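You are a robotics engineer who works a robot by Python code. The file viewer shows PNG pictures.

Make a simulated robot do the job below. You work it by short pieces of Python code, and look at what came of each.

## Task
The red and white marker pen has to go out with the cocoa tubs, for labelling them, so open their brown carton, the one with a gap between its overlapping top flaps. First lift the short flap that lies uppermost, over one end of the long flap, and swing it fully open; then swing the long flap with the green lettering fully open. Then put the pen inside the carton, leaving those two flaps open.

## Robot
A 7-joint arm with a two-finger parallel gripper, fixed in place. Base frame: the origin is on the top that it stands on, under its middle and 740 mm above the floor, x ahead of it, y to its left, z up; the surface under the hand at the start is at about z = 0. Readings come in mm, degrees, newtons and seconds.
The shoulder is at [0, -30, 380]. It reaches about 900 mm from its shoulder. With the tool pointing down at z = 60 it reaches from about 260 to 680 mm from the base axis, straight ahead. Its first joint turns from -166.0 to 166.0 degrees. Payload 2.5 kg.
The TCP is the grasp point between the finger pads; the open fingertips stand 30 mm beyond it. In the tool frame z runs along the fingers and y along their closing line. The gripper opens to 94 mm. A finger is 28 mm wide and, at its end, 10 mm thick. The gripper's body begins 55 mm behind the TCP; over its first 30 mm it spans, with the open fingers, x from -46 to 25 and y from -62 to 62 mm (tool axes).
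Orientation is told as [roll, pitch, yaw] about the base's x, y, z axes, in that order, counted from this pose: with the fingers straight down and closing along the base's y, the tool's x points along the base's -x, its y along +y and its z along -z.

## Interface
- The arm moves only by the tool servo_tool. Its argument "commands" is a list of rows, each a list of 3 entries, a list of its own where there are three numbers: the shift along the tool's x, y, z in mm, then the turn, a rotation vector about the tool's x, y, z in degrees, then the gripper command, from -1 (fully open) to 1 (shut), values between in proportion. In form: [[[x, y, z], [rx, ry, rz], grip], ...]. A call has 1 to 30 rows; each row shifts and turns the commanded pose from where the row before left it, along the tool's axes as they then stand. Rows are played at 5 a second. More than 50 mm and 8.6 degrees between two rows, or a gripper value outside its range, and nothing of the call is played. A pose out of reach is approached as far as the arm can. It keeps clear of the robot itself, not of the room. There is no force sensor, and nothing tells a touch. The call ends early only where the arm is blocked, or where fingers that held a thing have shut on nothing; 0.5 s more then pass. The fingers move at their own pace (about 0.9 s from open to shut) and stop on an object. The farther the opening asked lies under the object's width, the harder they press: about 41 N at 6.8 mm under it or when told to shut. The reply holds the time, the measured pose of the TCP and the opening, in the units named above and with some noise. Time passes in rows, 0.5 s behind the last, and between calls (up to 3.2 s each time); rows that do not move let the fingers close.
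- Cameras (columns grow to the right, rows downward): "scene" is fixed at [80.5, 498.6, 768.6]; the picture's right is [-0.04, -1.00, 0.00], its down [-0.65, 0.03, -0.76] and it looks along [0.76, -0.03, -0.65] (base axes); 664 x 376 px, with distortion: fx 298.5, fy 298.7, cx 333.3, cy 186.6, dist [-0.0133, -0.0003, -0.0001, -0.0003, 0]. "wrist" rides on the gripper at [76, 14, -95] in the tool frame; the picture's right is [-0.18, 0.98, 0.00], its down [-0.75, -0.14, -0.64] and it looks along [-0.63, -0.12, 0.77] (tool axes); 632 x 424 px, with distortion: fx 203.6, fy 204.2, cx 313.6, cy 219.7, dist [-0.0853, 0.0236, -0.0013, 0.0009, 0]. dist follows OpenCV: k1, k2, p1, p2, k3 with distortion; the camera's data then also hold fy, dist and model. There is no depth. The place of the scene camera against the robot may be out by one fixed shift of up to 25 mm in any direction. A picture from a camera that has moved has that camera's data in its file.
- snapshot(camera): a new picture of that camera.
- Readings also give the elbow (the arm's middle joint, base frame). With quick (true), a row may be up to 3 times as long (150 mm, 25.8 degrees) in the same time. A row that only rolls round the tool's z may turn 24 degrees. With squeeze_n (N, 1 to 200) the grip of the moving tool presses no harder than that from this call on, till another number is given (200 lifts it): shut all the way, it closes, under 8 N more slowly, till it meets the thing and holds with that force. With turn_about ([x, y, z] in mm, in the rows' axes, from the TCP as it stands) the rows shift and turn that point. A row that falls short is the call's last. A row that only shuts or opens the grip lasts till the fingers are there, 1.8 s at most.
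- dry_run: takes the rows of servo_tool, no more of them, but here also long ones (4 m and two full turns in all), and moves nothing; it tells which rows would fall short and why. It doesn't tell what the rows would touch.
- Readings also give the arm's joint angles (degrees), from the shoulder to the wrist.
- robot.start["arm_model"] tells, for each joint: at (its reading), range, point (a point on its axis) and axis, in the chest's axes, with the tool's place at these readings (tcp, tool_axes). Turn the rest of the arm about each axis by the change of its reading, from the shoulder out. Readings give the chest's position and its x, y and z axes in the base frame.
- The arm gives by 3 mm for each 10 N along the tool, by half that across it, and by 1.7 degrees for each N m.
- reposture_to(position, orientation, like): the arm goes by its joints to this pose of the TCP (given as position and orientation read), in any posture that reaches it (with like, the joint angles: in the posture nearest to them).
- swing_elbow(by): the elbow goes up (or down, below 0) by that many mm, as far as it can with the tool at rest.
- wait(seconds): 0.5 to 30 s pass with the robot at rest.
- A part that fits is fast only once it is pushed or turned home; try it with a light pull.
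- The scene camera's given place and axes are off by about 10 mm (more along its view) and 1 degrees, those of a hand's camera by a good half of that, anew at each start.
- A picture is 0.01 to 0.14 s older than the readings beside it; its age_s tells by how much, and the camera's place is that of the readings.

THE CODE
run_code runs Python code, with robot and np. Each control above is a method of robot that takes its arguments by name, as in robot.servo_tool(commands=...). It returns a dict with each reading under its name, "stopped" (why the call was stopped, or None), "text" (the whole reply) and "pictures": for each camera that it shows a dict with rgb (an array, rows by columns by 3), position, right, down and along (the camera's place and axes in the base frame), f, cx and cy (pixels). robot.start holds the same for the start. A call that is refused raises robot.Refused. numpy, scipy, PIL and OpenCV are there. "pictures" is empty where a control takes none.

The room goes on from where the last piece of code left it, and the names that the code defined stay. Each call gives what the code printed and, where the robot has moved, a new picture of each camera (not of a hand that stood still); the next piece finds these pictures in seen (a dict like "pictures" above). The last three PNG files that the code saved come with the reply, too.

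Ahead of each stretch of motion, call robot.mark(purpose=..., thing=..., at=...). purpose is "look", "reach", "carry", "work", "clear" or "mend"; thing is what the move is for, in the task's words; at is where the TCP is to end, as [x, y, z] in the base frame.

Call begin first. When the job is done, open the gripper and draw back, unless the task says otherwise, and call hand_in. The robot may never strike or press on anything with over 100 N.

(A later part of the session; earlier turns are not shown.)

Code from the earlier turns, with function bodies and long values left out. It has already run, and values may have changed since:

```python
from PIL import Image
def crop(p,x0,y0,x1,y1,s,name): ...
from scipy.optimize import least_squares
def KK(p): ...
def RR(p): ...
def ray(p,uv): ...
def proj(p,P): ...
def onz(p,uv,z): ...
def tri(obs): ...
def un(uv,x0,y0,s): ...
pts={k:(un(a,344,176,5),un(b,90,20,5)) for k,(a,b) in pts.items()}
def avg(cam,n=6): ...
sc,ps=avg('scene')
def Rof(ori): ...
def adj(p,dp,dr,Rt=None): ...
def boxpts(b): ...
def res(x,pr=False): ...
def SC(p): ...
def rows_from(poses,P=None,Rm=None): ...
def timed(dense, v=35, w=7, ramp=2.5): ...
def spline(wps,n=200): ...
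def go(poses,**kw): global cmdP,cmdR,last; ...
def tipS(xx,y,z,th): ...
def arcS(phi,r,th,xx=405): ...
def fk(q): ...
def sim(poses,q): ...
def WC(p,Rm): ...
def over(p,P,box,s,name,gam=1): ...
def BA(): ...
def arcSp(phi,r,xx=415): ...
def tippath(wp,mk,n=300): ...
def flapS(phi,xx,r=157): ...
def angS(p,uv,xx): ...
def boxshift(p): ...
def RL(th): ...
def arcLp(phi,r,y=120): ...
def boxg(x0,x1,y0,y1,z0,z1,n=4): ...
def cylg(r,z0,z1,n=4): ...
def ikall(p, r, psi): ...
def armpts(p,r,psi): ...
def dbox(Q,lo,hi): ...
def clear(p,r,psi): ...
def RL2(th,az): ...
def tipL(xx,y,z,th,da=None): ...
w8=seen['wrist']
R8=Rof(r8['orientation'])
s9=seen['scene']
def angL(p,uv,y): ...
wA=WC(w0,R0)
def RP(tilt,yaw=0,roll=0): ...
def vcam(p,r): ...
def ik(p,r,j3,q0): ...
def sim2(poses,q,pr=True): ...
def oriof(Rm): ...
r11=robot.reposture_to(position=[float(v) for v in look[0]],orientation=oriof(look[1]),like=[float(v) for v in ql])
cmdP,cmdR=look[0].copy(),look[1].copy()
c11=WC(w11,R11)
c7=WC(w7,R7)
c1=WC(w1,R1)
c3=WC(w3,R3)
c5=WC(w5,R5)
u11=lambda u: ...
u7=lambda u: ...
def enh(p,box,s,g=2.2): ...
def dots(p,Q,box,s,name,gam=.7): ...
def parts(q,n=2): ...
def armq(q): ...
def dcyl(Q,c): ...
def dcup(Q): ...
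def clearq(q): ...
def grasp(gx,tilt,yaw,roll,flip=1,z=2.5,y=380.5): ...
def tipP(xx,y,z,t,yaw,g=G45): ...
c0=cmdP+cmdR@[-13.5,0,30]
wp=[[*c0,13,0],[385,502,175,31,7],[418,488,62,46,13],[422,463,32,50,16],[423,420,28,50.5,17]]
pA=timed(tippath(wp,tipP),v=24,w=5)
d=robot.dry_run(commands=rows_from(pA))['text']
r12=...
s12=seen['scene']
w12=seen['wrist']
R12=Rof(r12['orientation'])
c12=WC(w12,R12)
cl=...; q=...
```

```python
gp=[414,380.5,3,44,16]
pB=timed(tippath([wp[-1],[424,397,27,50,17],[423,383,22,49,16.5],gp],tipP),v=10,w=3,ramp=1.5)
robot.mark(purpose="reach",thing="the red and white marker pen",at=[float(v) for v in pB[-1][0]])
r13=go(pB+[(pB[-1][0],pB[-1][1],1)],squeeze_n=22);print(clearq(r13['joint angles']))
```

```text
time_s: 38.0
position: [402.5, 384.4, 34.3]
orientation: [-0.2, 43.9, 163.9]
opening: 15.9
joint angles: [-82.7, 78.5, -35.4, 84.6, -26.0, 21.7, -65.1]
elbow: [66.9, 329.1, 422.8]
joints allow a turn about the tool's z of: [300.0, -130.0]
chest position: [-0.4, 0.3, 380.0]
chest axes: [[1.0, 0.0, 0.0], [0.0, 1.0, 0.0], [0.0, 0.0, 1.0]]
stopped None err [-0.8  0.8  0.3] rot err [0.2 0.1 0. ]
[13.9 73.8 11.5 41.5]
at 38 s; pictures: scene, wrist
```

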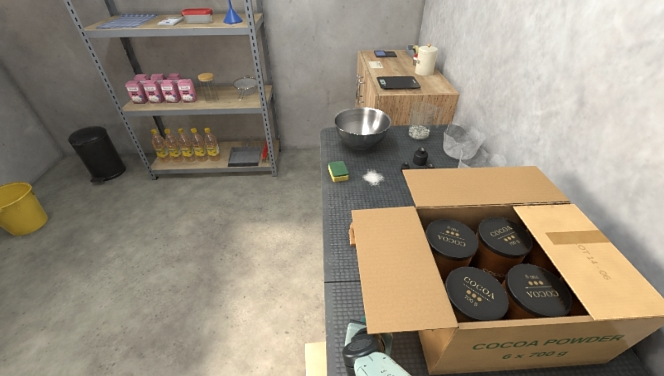

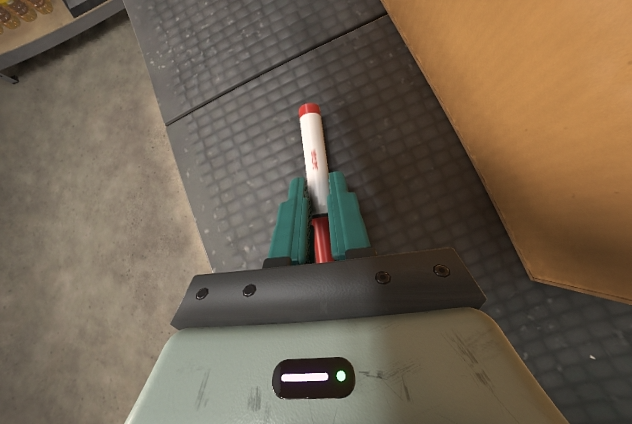

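```python
w13=seen['wrist'];R13=Rof(r13['orientation']);Rg=cmdR.copy();Pg=cmdP.copy()
tipH=lambda *a:tipP(*a,g=1)
wo=[gp,[419,383,13,46.5,16.5],[421,400,19,48,17],[421,435,24,48.5,19],[420,462,38,47,20]]
pC=timed(tippath(wo,tipH),v=13,w=3,ramp=1.5)
q,cl=sim2(pC,r13['joint angles'],False);print(cl[:,0],cl[:,2])
if cl.min()>10:
    robot.mark(purpose="carry",thing="the red and white marker pen",at=[float(v) for v in pC[-1][0]])
    r14=go(pC)
```

```text
[12.8 11.9 15.  24.1 25.4 24.6 22.1 23.3 25.4] [12.9 16.1 19.4 24.2 28.5 35.2 43.8 55.2 61.4]
time_s: 40.3
position: [408.1, 465.6, 68.3]
orientation: [-0.2, 47.1, 159.7]
opening: 16.1
joint angles: [-79.7, 81.8, -32.7, 60.9, -21.3, 44.3, -70.3]
elbow: [83.3, 328.7, 402.6]
joints allow a turn about the tool's z of: [280.0, -120.0]
chest position: [-0.4, 0.3, 380.0]
chest axes: [[1.0, 0.0, 0.0], [0.0, 1.0, 0.0], [0.0, 0.0, 1.0]]
stopped None err [ 0.1 -0.8 -0. ] rot err [ 0.1 -0.1 -0.1]
at 40 s; pictures: scene, wrist
```

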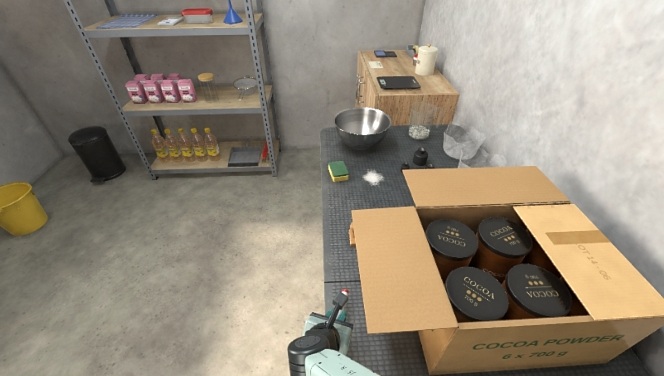

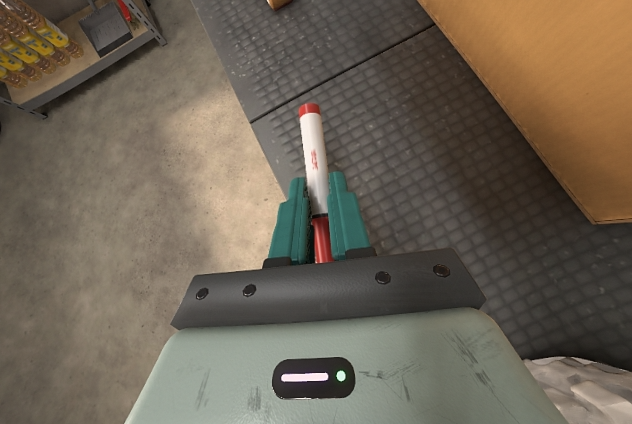

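```python
w14=seen['wrist'];cs=SC(s9);u9=lambda u:un(u,344,150,5);c8=WC(w8,R8)
print('near-left dot',tri([(cs,u9((651,728))),(c3,un((499,436),0,40,4))]),'far-left dot',tri([(cs,u9((541,416))),(c8,(484,158))]))
for us in ([(510,680),(615,585),(750,645),(822,760),(780,845)],[(412,415),(500,345),(620,385),(671,470),(590,538)]):
    rim=np.array([onz(cs,u9(u),206) for u in us]);o=least_squares(lambda c:np.linalg.norm(rim[:,:2]-c[:2],axis=1)-c[2],[450,180,60]);print(o.x,o.fun)
PEN=(np.array([[414+a*np.cos(np.radians(16)),380.5-a*np.sin(np.radians(16)),9.5] for a in np.linspace(-60,79,8)])-Pg)@Rg
wc=[wo[-1],[410,474,120,42,20],[398,474,220,37,19],[398,450,282,36,16],[420,330,292,38,6],[447,205,270,43,0],[451,184,238,44,0]]
pD=timed(tippath(wc,tipH),v=27,w=5)
q,cl=sim2(pD,r14['joint angles'])
print([round(dbox(p+np.r_[PEN]@r.T,[301.5,256,230],[603,418.5,237])-10) for p,r,g in pD])
print(robot.dry_run(commands=rows_from(pD+[tipH(451,184,208,44,0)]))['text'])
```

```text
near-left dot (array([374.4, 192.1, 206.6]), [1.5, 1.5]) far-left dot (array([538.7, 177.2, 205.4]), [0.7, 0.7])
[381.1 183.6  59.5] [-0.7  1.5 -1.6  0.5  0.3]
[525.6 182.4  59. ] [ 0.   0.  -0.1  0.1 -0.1]
[407.3 468.   76.8] [-79.4  80.4 -32.2  61.4 -21.2  44.4 -71.5] elbow [ 86.8 326.  409.7] clear [ 24.5 161.6  63.   81.4]
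[405.8 471.3  93.8] [-79.2  78.  -31.4  62.3 -20.9  45.1 -73.2] elbow [ 87.7 324.2 424.9] clear [ 28.2 164.6  66.4  99.7]
[403.5 475.4 119.5] [-78.8  74.5 -30.4  63.4 -20.5  46.2 -75.6] elbow [ 88.8 320.4 447. ] clear [ 28.1 168.2  79.7 127.4]
[401.1 477.4 145.4] [-78.4  70.9 -29.4  64.8 -20.1  47.3 -77.9] elbow [ 89.4 315.3 469.1] clear [ 19.6 169.6  95.1 155.1]
[398.4 477.2 171.4] [-78.1  67.2 -28.6  66.3 -19.7  48.3 -80.1] elbow [ 89.4 308.7 491.4] clear [ 11.4 168.9 109.1 182.9]
[395.1 476.9 197.3] [-77.8  63.7 -27.7  67.6 -19.3  49.6 -82.4] elbow [ 89.4 301.  512.6] clear [ 17.4 169.2 126.1 210.6]
[392.3 476.6 223.2] [-77.4  60.4 -26.9  68.4 -18.9  51.1 -84.7] elbow [ 89.4 292.6 531.9] clear [ 27.  173.5 146.4 238.2]
[391.1 476.4 249.3] [-77.   57.5 -26.3  68.6 -18.6  52.9 -87. ] elbow [ 89.6 284.2 548.5] clear [ 45.9 181.7 167.3 265.4]
[391.3 472.9 275.1] [-76.7  54.5 -26.   69.3 -18.7  54.1 -89.1] elbow [ 88.9 274.8 565.2] clear [ 68.7 188.3 188.7 291.8]
[391.5 464.1 299.5] [-76.6  50.9 -26.   71.6 -19.2  54.1 -91.2] elbow [ 86.4 262.9 584.7] clear [ 91.4 189.6 208.7 316.8]
[391.8 445.5 315.9] [-76.9  46.5 -26.4  77.2 -20.5  51.2 -93.1] elbow [ 81.5 247.  607.6] clear [100.2 180.9 220.6 333.3]
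[395.3 419.9 319.8] [-77.1  42.6 -27.3  84.5 -22.6  45.9 -94.4] elbow [ 77.3 231.2 626.9] clear [ 99.8 161.6 222.4 336.8]
[399.9 394.3 321.9] [-77.1  39.3 -28.5  90.9 -24.8  40.9 -95.5] elbow [ 74.7 216.4 642.4] clear [101.5 144.1 224.  338.5]
[404.9 368.7 323.2] [-77.   36.4 -29.9  96.7 -27.2  36.  -96.3] elbow [ 72.8 202.5 655.3] clear [102.2 129.8 223.7 339.2]
[409.9 343.1 323.9] [-76.8  33.8 -31.5 102.  -29.8  31.3 -97. ] elbow [ 71.4 189.5 666.1] clear [102.2 119.5 225.  339.2]
[414.7 317.5 323.6] [-76.9  31.7 -33.7 106.9 -32.5  26.7 -97.2] elbow [ 69.8 178.3 674.8] clear [101.2 111.7 226.7 338.2]
[419.6 291.9 321.8] [-77.3  30.2 -36.7 111.5 -35.8  21.7 -96.7] elbow [ 67.8 170.  680.9] clear [ 98.3 100.9 226.9 335.3]
[424.6 266.5 318.4] [-78.4  29.6 -40.8 115.9 -39.5  16.1 -95.7] elbow [ 65.1 165.9 684.2] clear [ 93.7  94.7 227.9 330.7]
[429.6 241.4 313.4] [-80.3  30.1 -46.3 119.9 -43.1   9.7 -94.1] elbow [ 61.4 168.3 683.4] clear [ 87.3  88.3 229.8 324.3]
[434.3 216.8 306.1] [-82.7  32.5 -53.1 123.6 -45.5   2.4 -92.7] elbow [ 56.9 179.7 676.5] clear [ 82.5  79.7 232.3 315.7]
[438.  195.9 292.1] [-84.5  37.3 -59.  126.6 -45.1  -5.7 -92. ] elbow [ 54.5 202.7 659.3] clear [ 76.9  64.4 230.3 300.4]
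[439.3 187.6 276.8] [-84.8  41.6 -61.2 128.  -43.3 -10.8 -91.7] elbow [ 55.6 222.5 641.4] clear [ 63.   48.7 223.2 284.7]
[439.9 184.  269. ] [-84.8  43.8 -61.8 128.6 -42.2 -13.2 -91.8] elbow [ 56.8 231.8 631.8] clear [ 56.4  40.6 219.7 276.6]
[165, 150, 128, 105, 82, 61, 40, 24, 17, 23, 32, 36, 39, 41, 43, 43, 43, 41, 40, 48, 57, 60, 62]
every row is in reach
at 40 s; pictures: scene, wrist
```

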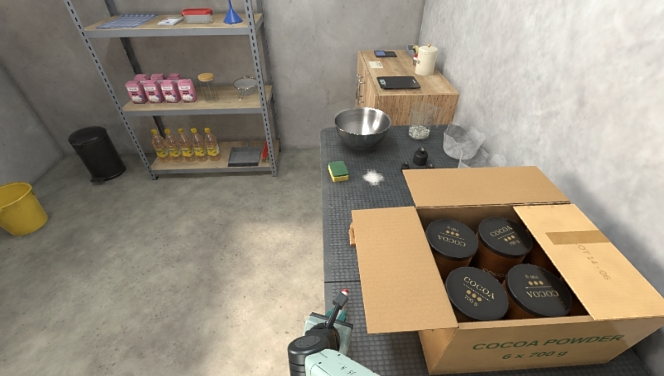

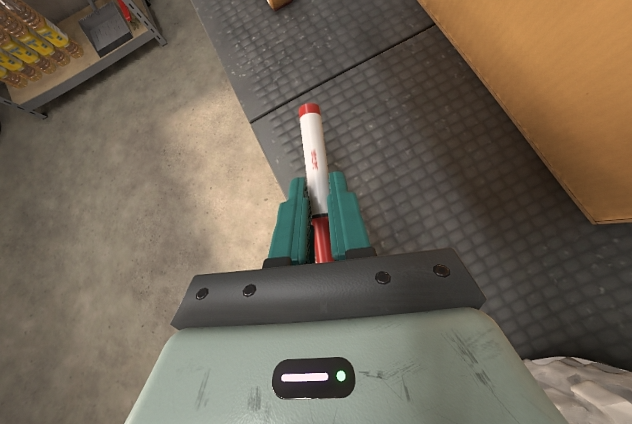

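```python
wc=[wo[-1],[410,480,120,44,21],[398,480,220,42,20],[398,452,282,41,16],[420,330,290,42,6],[442,205,268,43.5,0],[446,183,224,44,0]]
pD=timed(tippath(wc,tipH),v=26,w=5)
q,cl=sim2(pD,r14['joint angles'],False);pc=min(dbox(p+PEN@r.T,[301.5,256,230],[603,418.5,237])-10 for p,r,g in pD)
d=robot.dry_run(commands=rows_from(pD))['text'];print(len(pD),cl.min(0),pc,d)
if cl.min()>18 and pc>18 and d=='every row is in reach':
    robot.mark(purpose="carry",thing="the red and white marker pen",at=[float(v) for v in pD[-1][0]])
    r15=go(pD)
```

```text
24 [20.  26.6 63.3 80.8] 22.889521320352955 every row is in reach
time_s: 45.4
position: [435.6, 183.7, 255.2]
orientation: [0.1, 43.8, 179.9]
opening: 16.1
joint angles: [-85.6, 47.0, -62.5, 129.6, -41.2, -15.7, -90.3]
elbow: [51.6, 246.3, 619.3]
joints allow a turn about the tool's z of: [360.0, -140.0]
chest position: [-0.4, 0.3, 380.0]
chest axes: [[1.0, 0.0, 0.0], [0.0, 1.0, 0.0], [0.0, 0.0, 1.0]]
stopped None err [0.7 0.7 0.2] rot err [-0.1  0.2 -0.2]
at 45 s; pictures: scene, wrist
```

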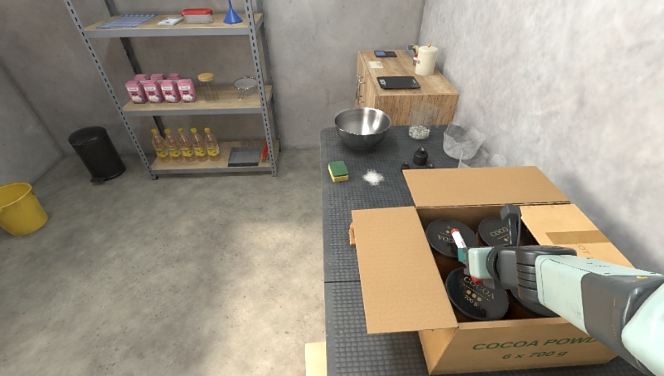

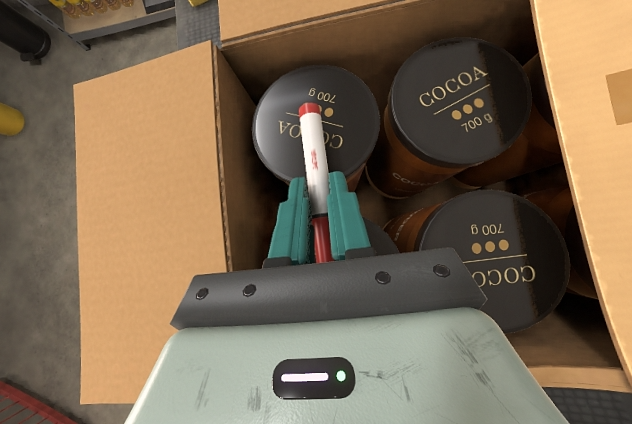

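```python
w15=seen['wrist'];c15=WC(w15,Rof(r15['orientation']))
zd=tri([(c15,(490.5,246.5)),(c7,un((973,175),232,0,4)),(c1,un((837,729),0,0,4))]);print(zd)
assert abs(zd[0][2]-206)<2.5
pE=timed(tippath([wc[-1],[446,183,208.3,44,0]],tipH),v=7,w=3,ramp=1.5)
robot.mark(purpose="carry",thing="the red and white marker pen",at=[float(v) for v in pE[-1][0]])
r16=go(pE)
robot.mark(purpose="clear",thing="the red and white marker pen",at=[float(v) for v in cmdP])
r17=go([(cmdP,cmdR,1-2*36/94)])
```

```text
(array([395.8,  51.2, 204.8]), [0.4, 0.1, 0.4])
time_s: 46.4
position: [435.9, 183.3, 240.7]
orientation: [0.0, 44.0, 179.7]
opening: 15.7
joint angles: [-85.4, 50.4, -62.1, 129.7, -39.1, -18.3, -90.0]
elbow: [58.7, 256.9, 600.2]
joints allow a turn about the tool's z of: [360.0, -140.0]
chest position: [-0.4, 0.3, 380.0]
chest axes: [[1.0, 0.0, 0.0001], [0.0, 1.0, 0.0], [-0.0001, 0.0, 1.0]]
stopped None err [1.  0.3 1.4] rot err [-0.  -0.  -0.3]
time_s: 47.0
position: [435.2, 183.5, 237.6]
orientation: [0.0, 44.0, 179.7]
opening: 35.9
joint angles: [-85.4, 50.6, -62.1, 129.7, -38.9, -18.5, -90.0]
elbow: [55.6, 257.3, 597.8]
joints allow a turn about the tool's z of: [360.0, -140.0]
chest position: [-0.4, 0.3, 380.0]
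chest axes: [[1.0, 0.0, 0.0], [0.0, 1.0, 0.0], [0.0, 0.0, 1.0]]
stopped None err [ 0.3  0.5 -1.7] rot err [-0.  -0.  -0.3]
at 47 s; pictures: scene, wrist
```

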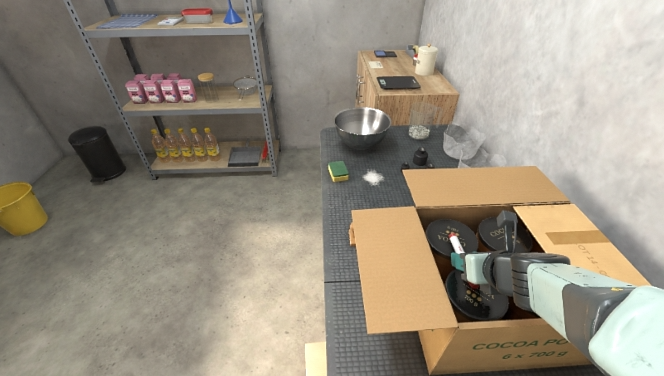

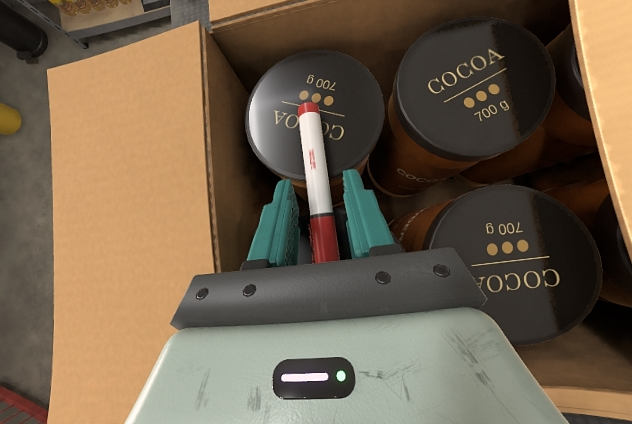

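```python
w17=seen['wrist'];c17=WC(w17,Rof(r17['orientation']))
g0=1-2*36/94
pF=timed(spline([(cmdP,cmdR,g0),(cmdP+[-2,0,45],cmdR,-.1),(cmdP+[-15,-10,190],RP(36),-1)]),v=30,w=5)
q,cl=sim2(pF,r17['joint angles'],False);print(q,cl.min(0),robot.dry_run(commands=rows_from(pF))['text'])
robot.mark(purpose="clear",thing="the brown carton",at=[float(v) for v in pF[-1][0]])
r18=go(pF)
```

```text
[ -67.8    6.2  -36.   118.   -31.5   29.7 -123.2] [ 38.4  20.  203.  256. ] every row is in reach
time_s: 49.9
position: [419.1, 172.7, 429.2]
orientation: [-0.1, 36.2, 179.9]
opening: 91.6
joint angles: [-102.9, 43.4, -99.0, 118.2, -123.6, -40.9, -19.7]
elbow: [-20.8, 220.1, 649.5]
joints allow a turn about the tool's z of: [200.0, 0.0]
chest position: [-0.4, 0.3, 380.0]
chest axes: [[1.0, 0.0, 0.0], [0.0, 1.0, 0.0], [0.0, 0.0, 1.0]]
stopped None err [-0.8 -0.3 -0.1] rot err [ 0.1 -0.2 -0. ]
at 50 s; pictures: scene, wrist
```

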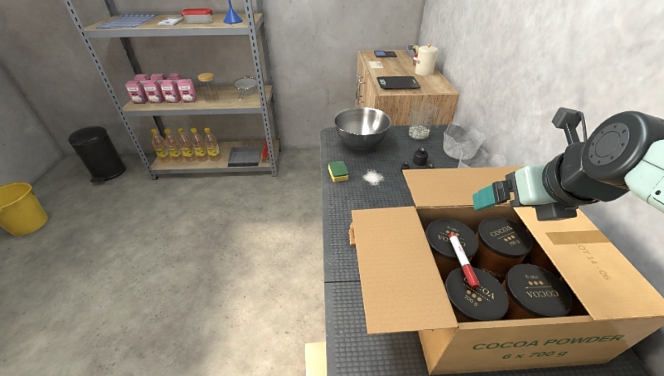

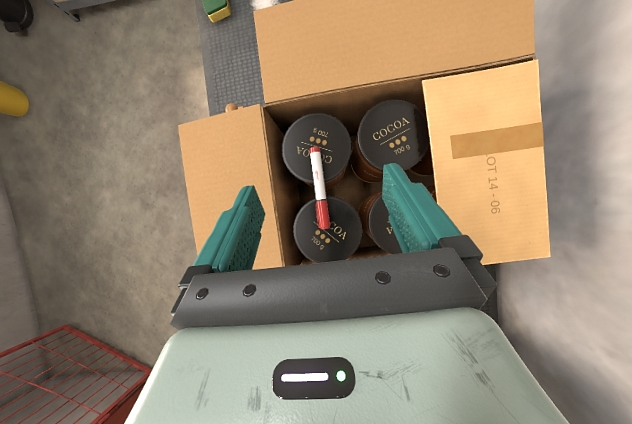

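```python
s18=seen['scene'];w18=seen['wrist']
r19=robot.wait(seconds=3);print(r19['opening'])
s19=robot.snapshot(camera='scene')['pictures']['scene'];w19=robot.snapshot(camera='wrist')['pictures']['wrist']
def red(p,box):
    x0,y0,x1,y1=box;a=p['rgb'][y0:y1,x0:x1].astype(int);m=(a[...,0]>110)&(a[...,0]>2.2*a[...,1])&(a[...,1]-a[...,2]<15);yy,xx=np.nonzero(m);return round(xx.mean()+x0,2),round(yy.mean()+y0,2),m.sum()
print(red(w18,(300,195,345,240)),red(w19,(300,195,345,240)),red(s18,(455,262,490,292)),red(s19,(455,262,490,292)),boxshift(s19))
print(tri([(WC(w19,Rof(r19['orientation'])),red(w19,(300,195,345,240))[:2]),(SC(s19),red(s19,(455,262,490,292))[:2])]))
crop(s19,344,150,664,376,5,'a.png')
Image.fromarray(np.clip(np.abs(s19['rgb'].astype(int)-s12['rgb'])*3,0,255).astype(np.uint8)).resize((1328,752)).save('b.png')
```

```text
91.6
(np.float64(323.1), np.float64(214.86), np.int64(202)) (np.float64(322.77), np.float64(215.11), np.int64(212)) (np.float64(469.93), np.float64(275.76), np.int64(135)) (np.float64(470.01), np.float64(275.97), np.int64(136)) (0, 0, 0.996)
(array([412.1, 186.9, 217.2]), [0.4, 0.4])
at 53 s; pictures: scene, wrist, a.png, b.png
```

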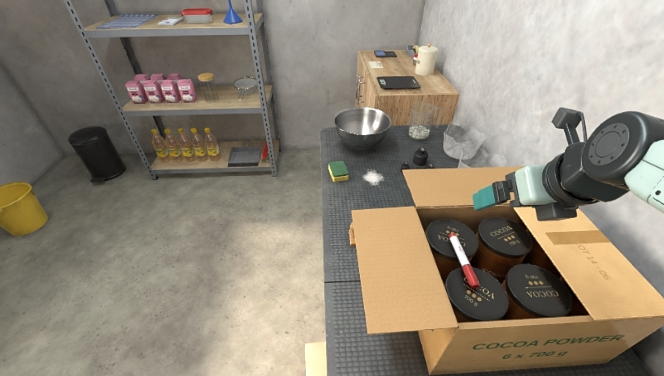

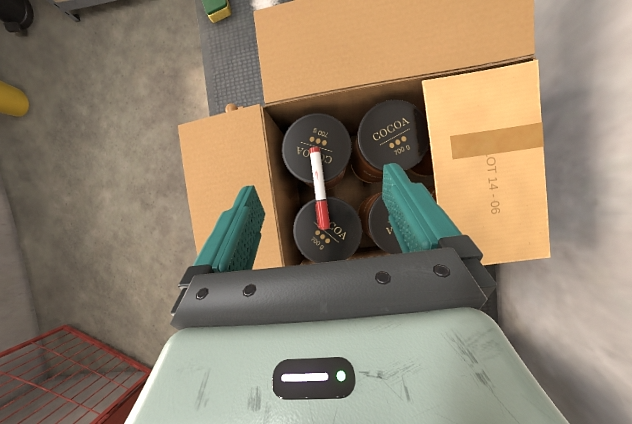

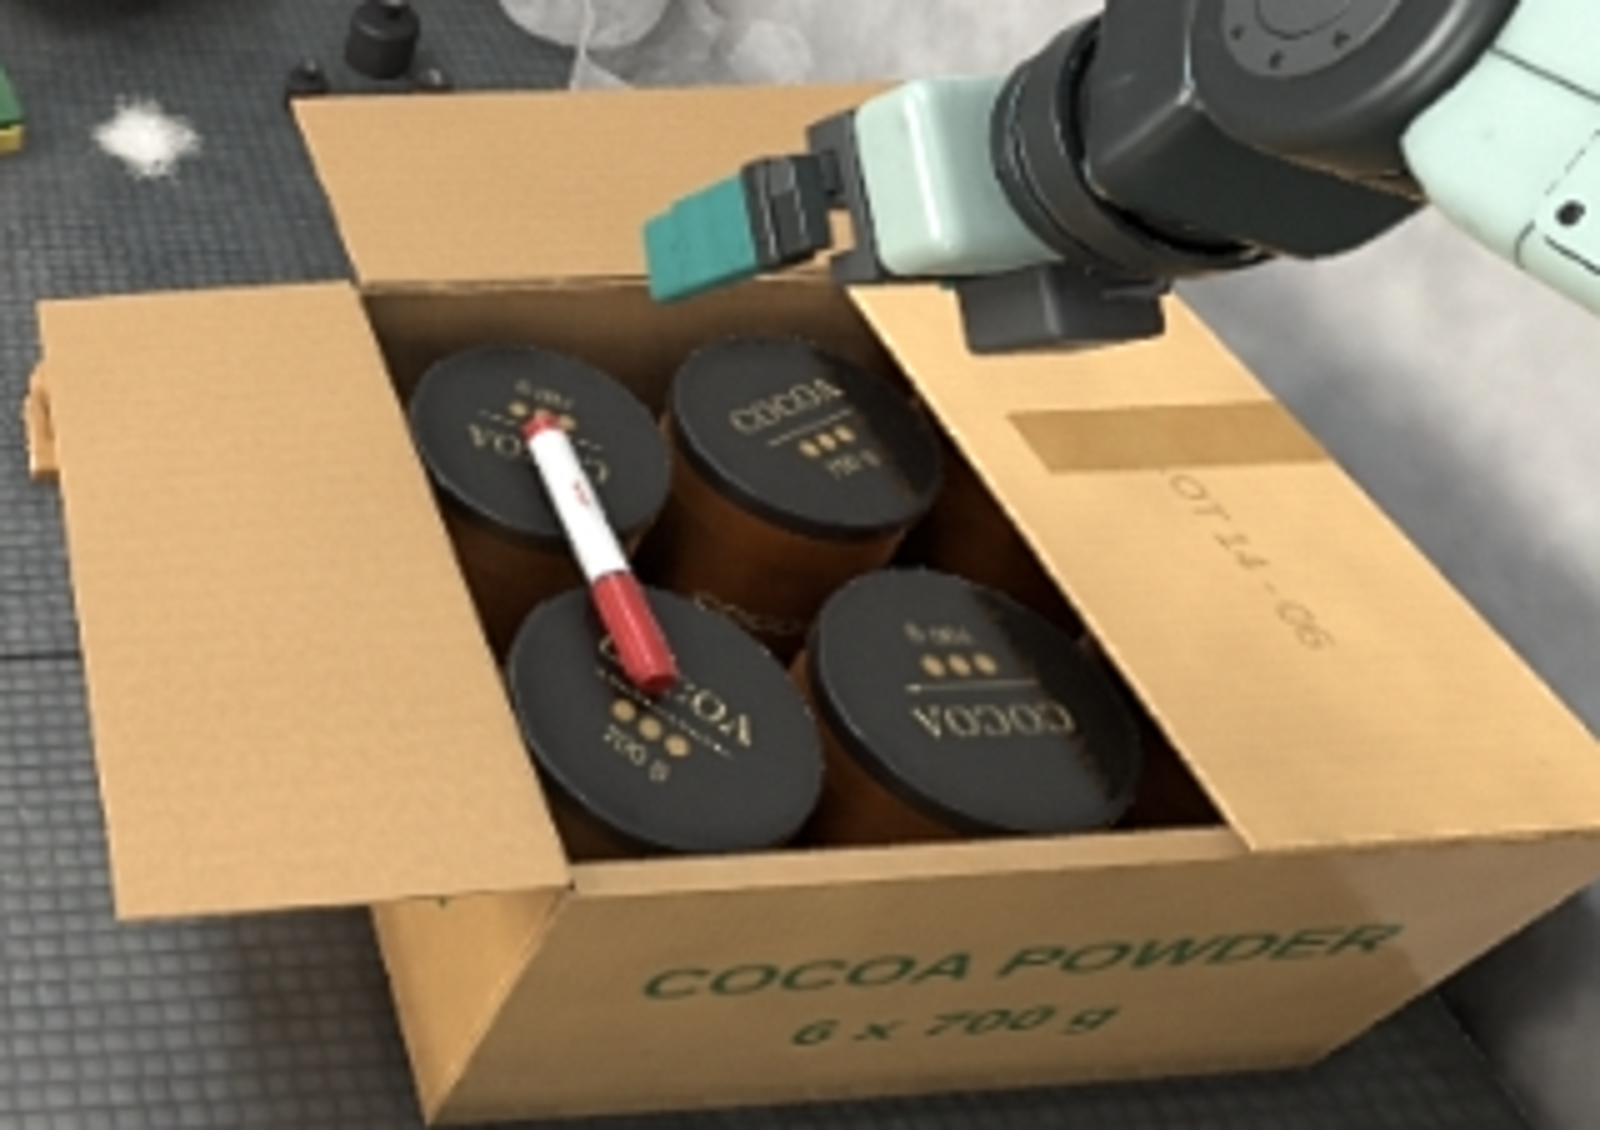

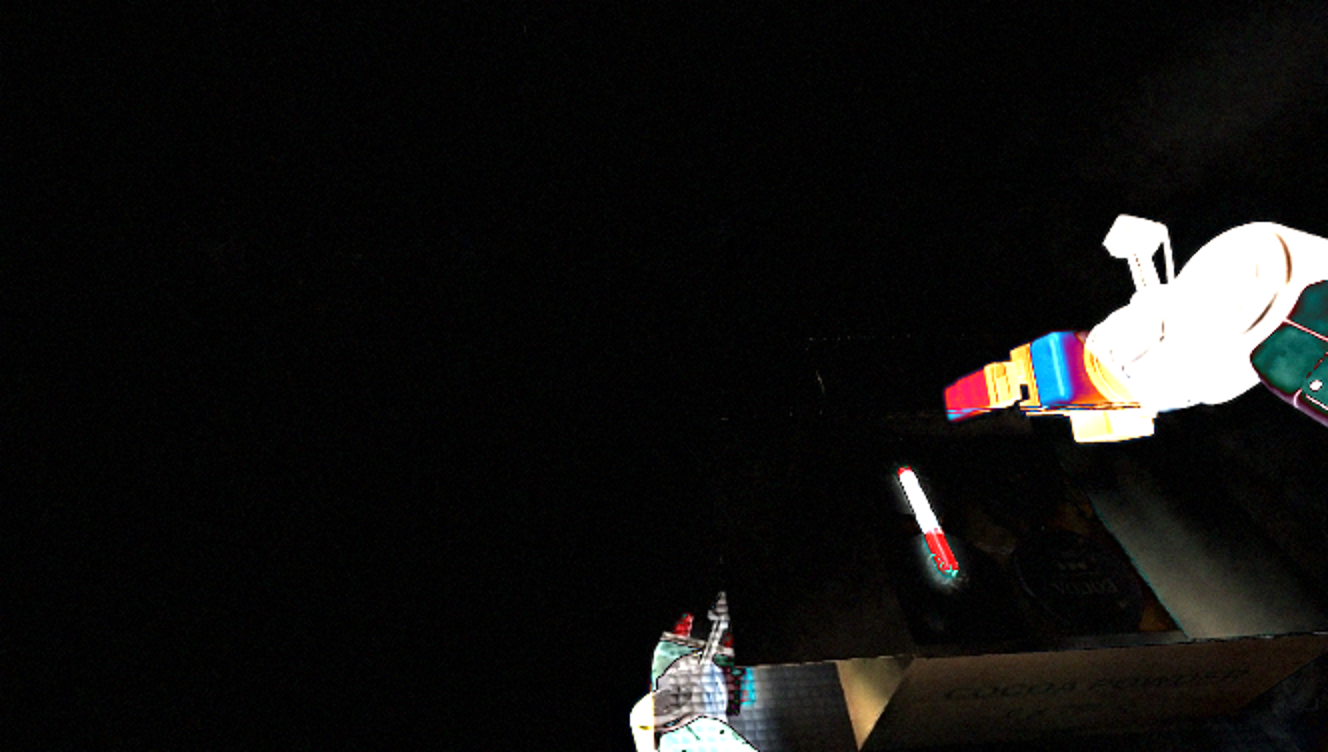

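Request:
hand_in()

```text
Handed in.
```

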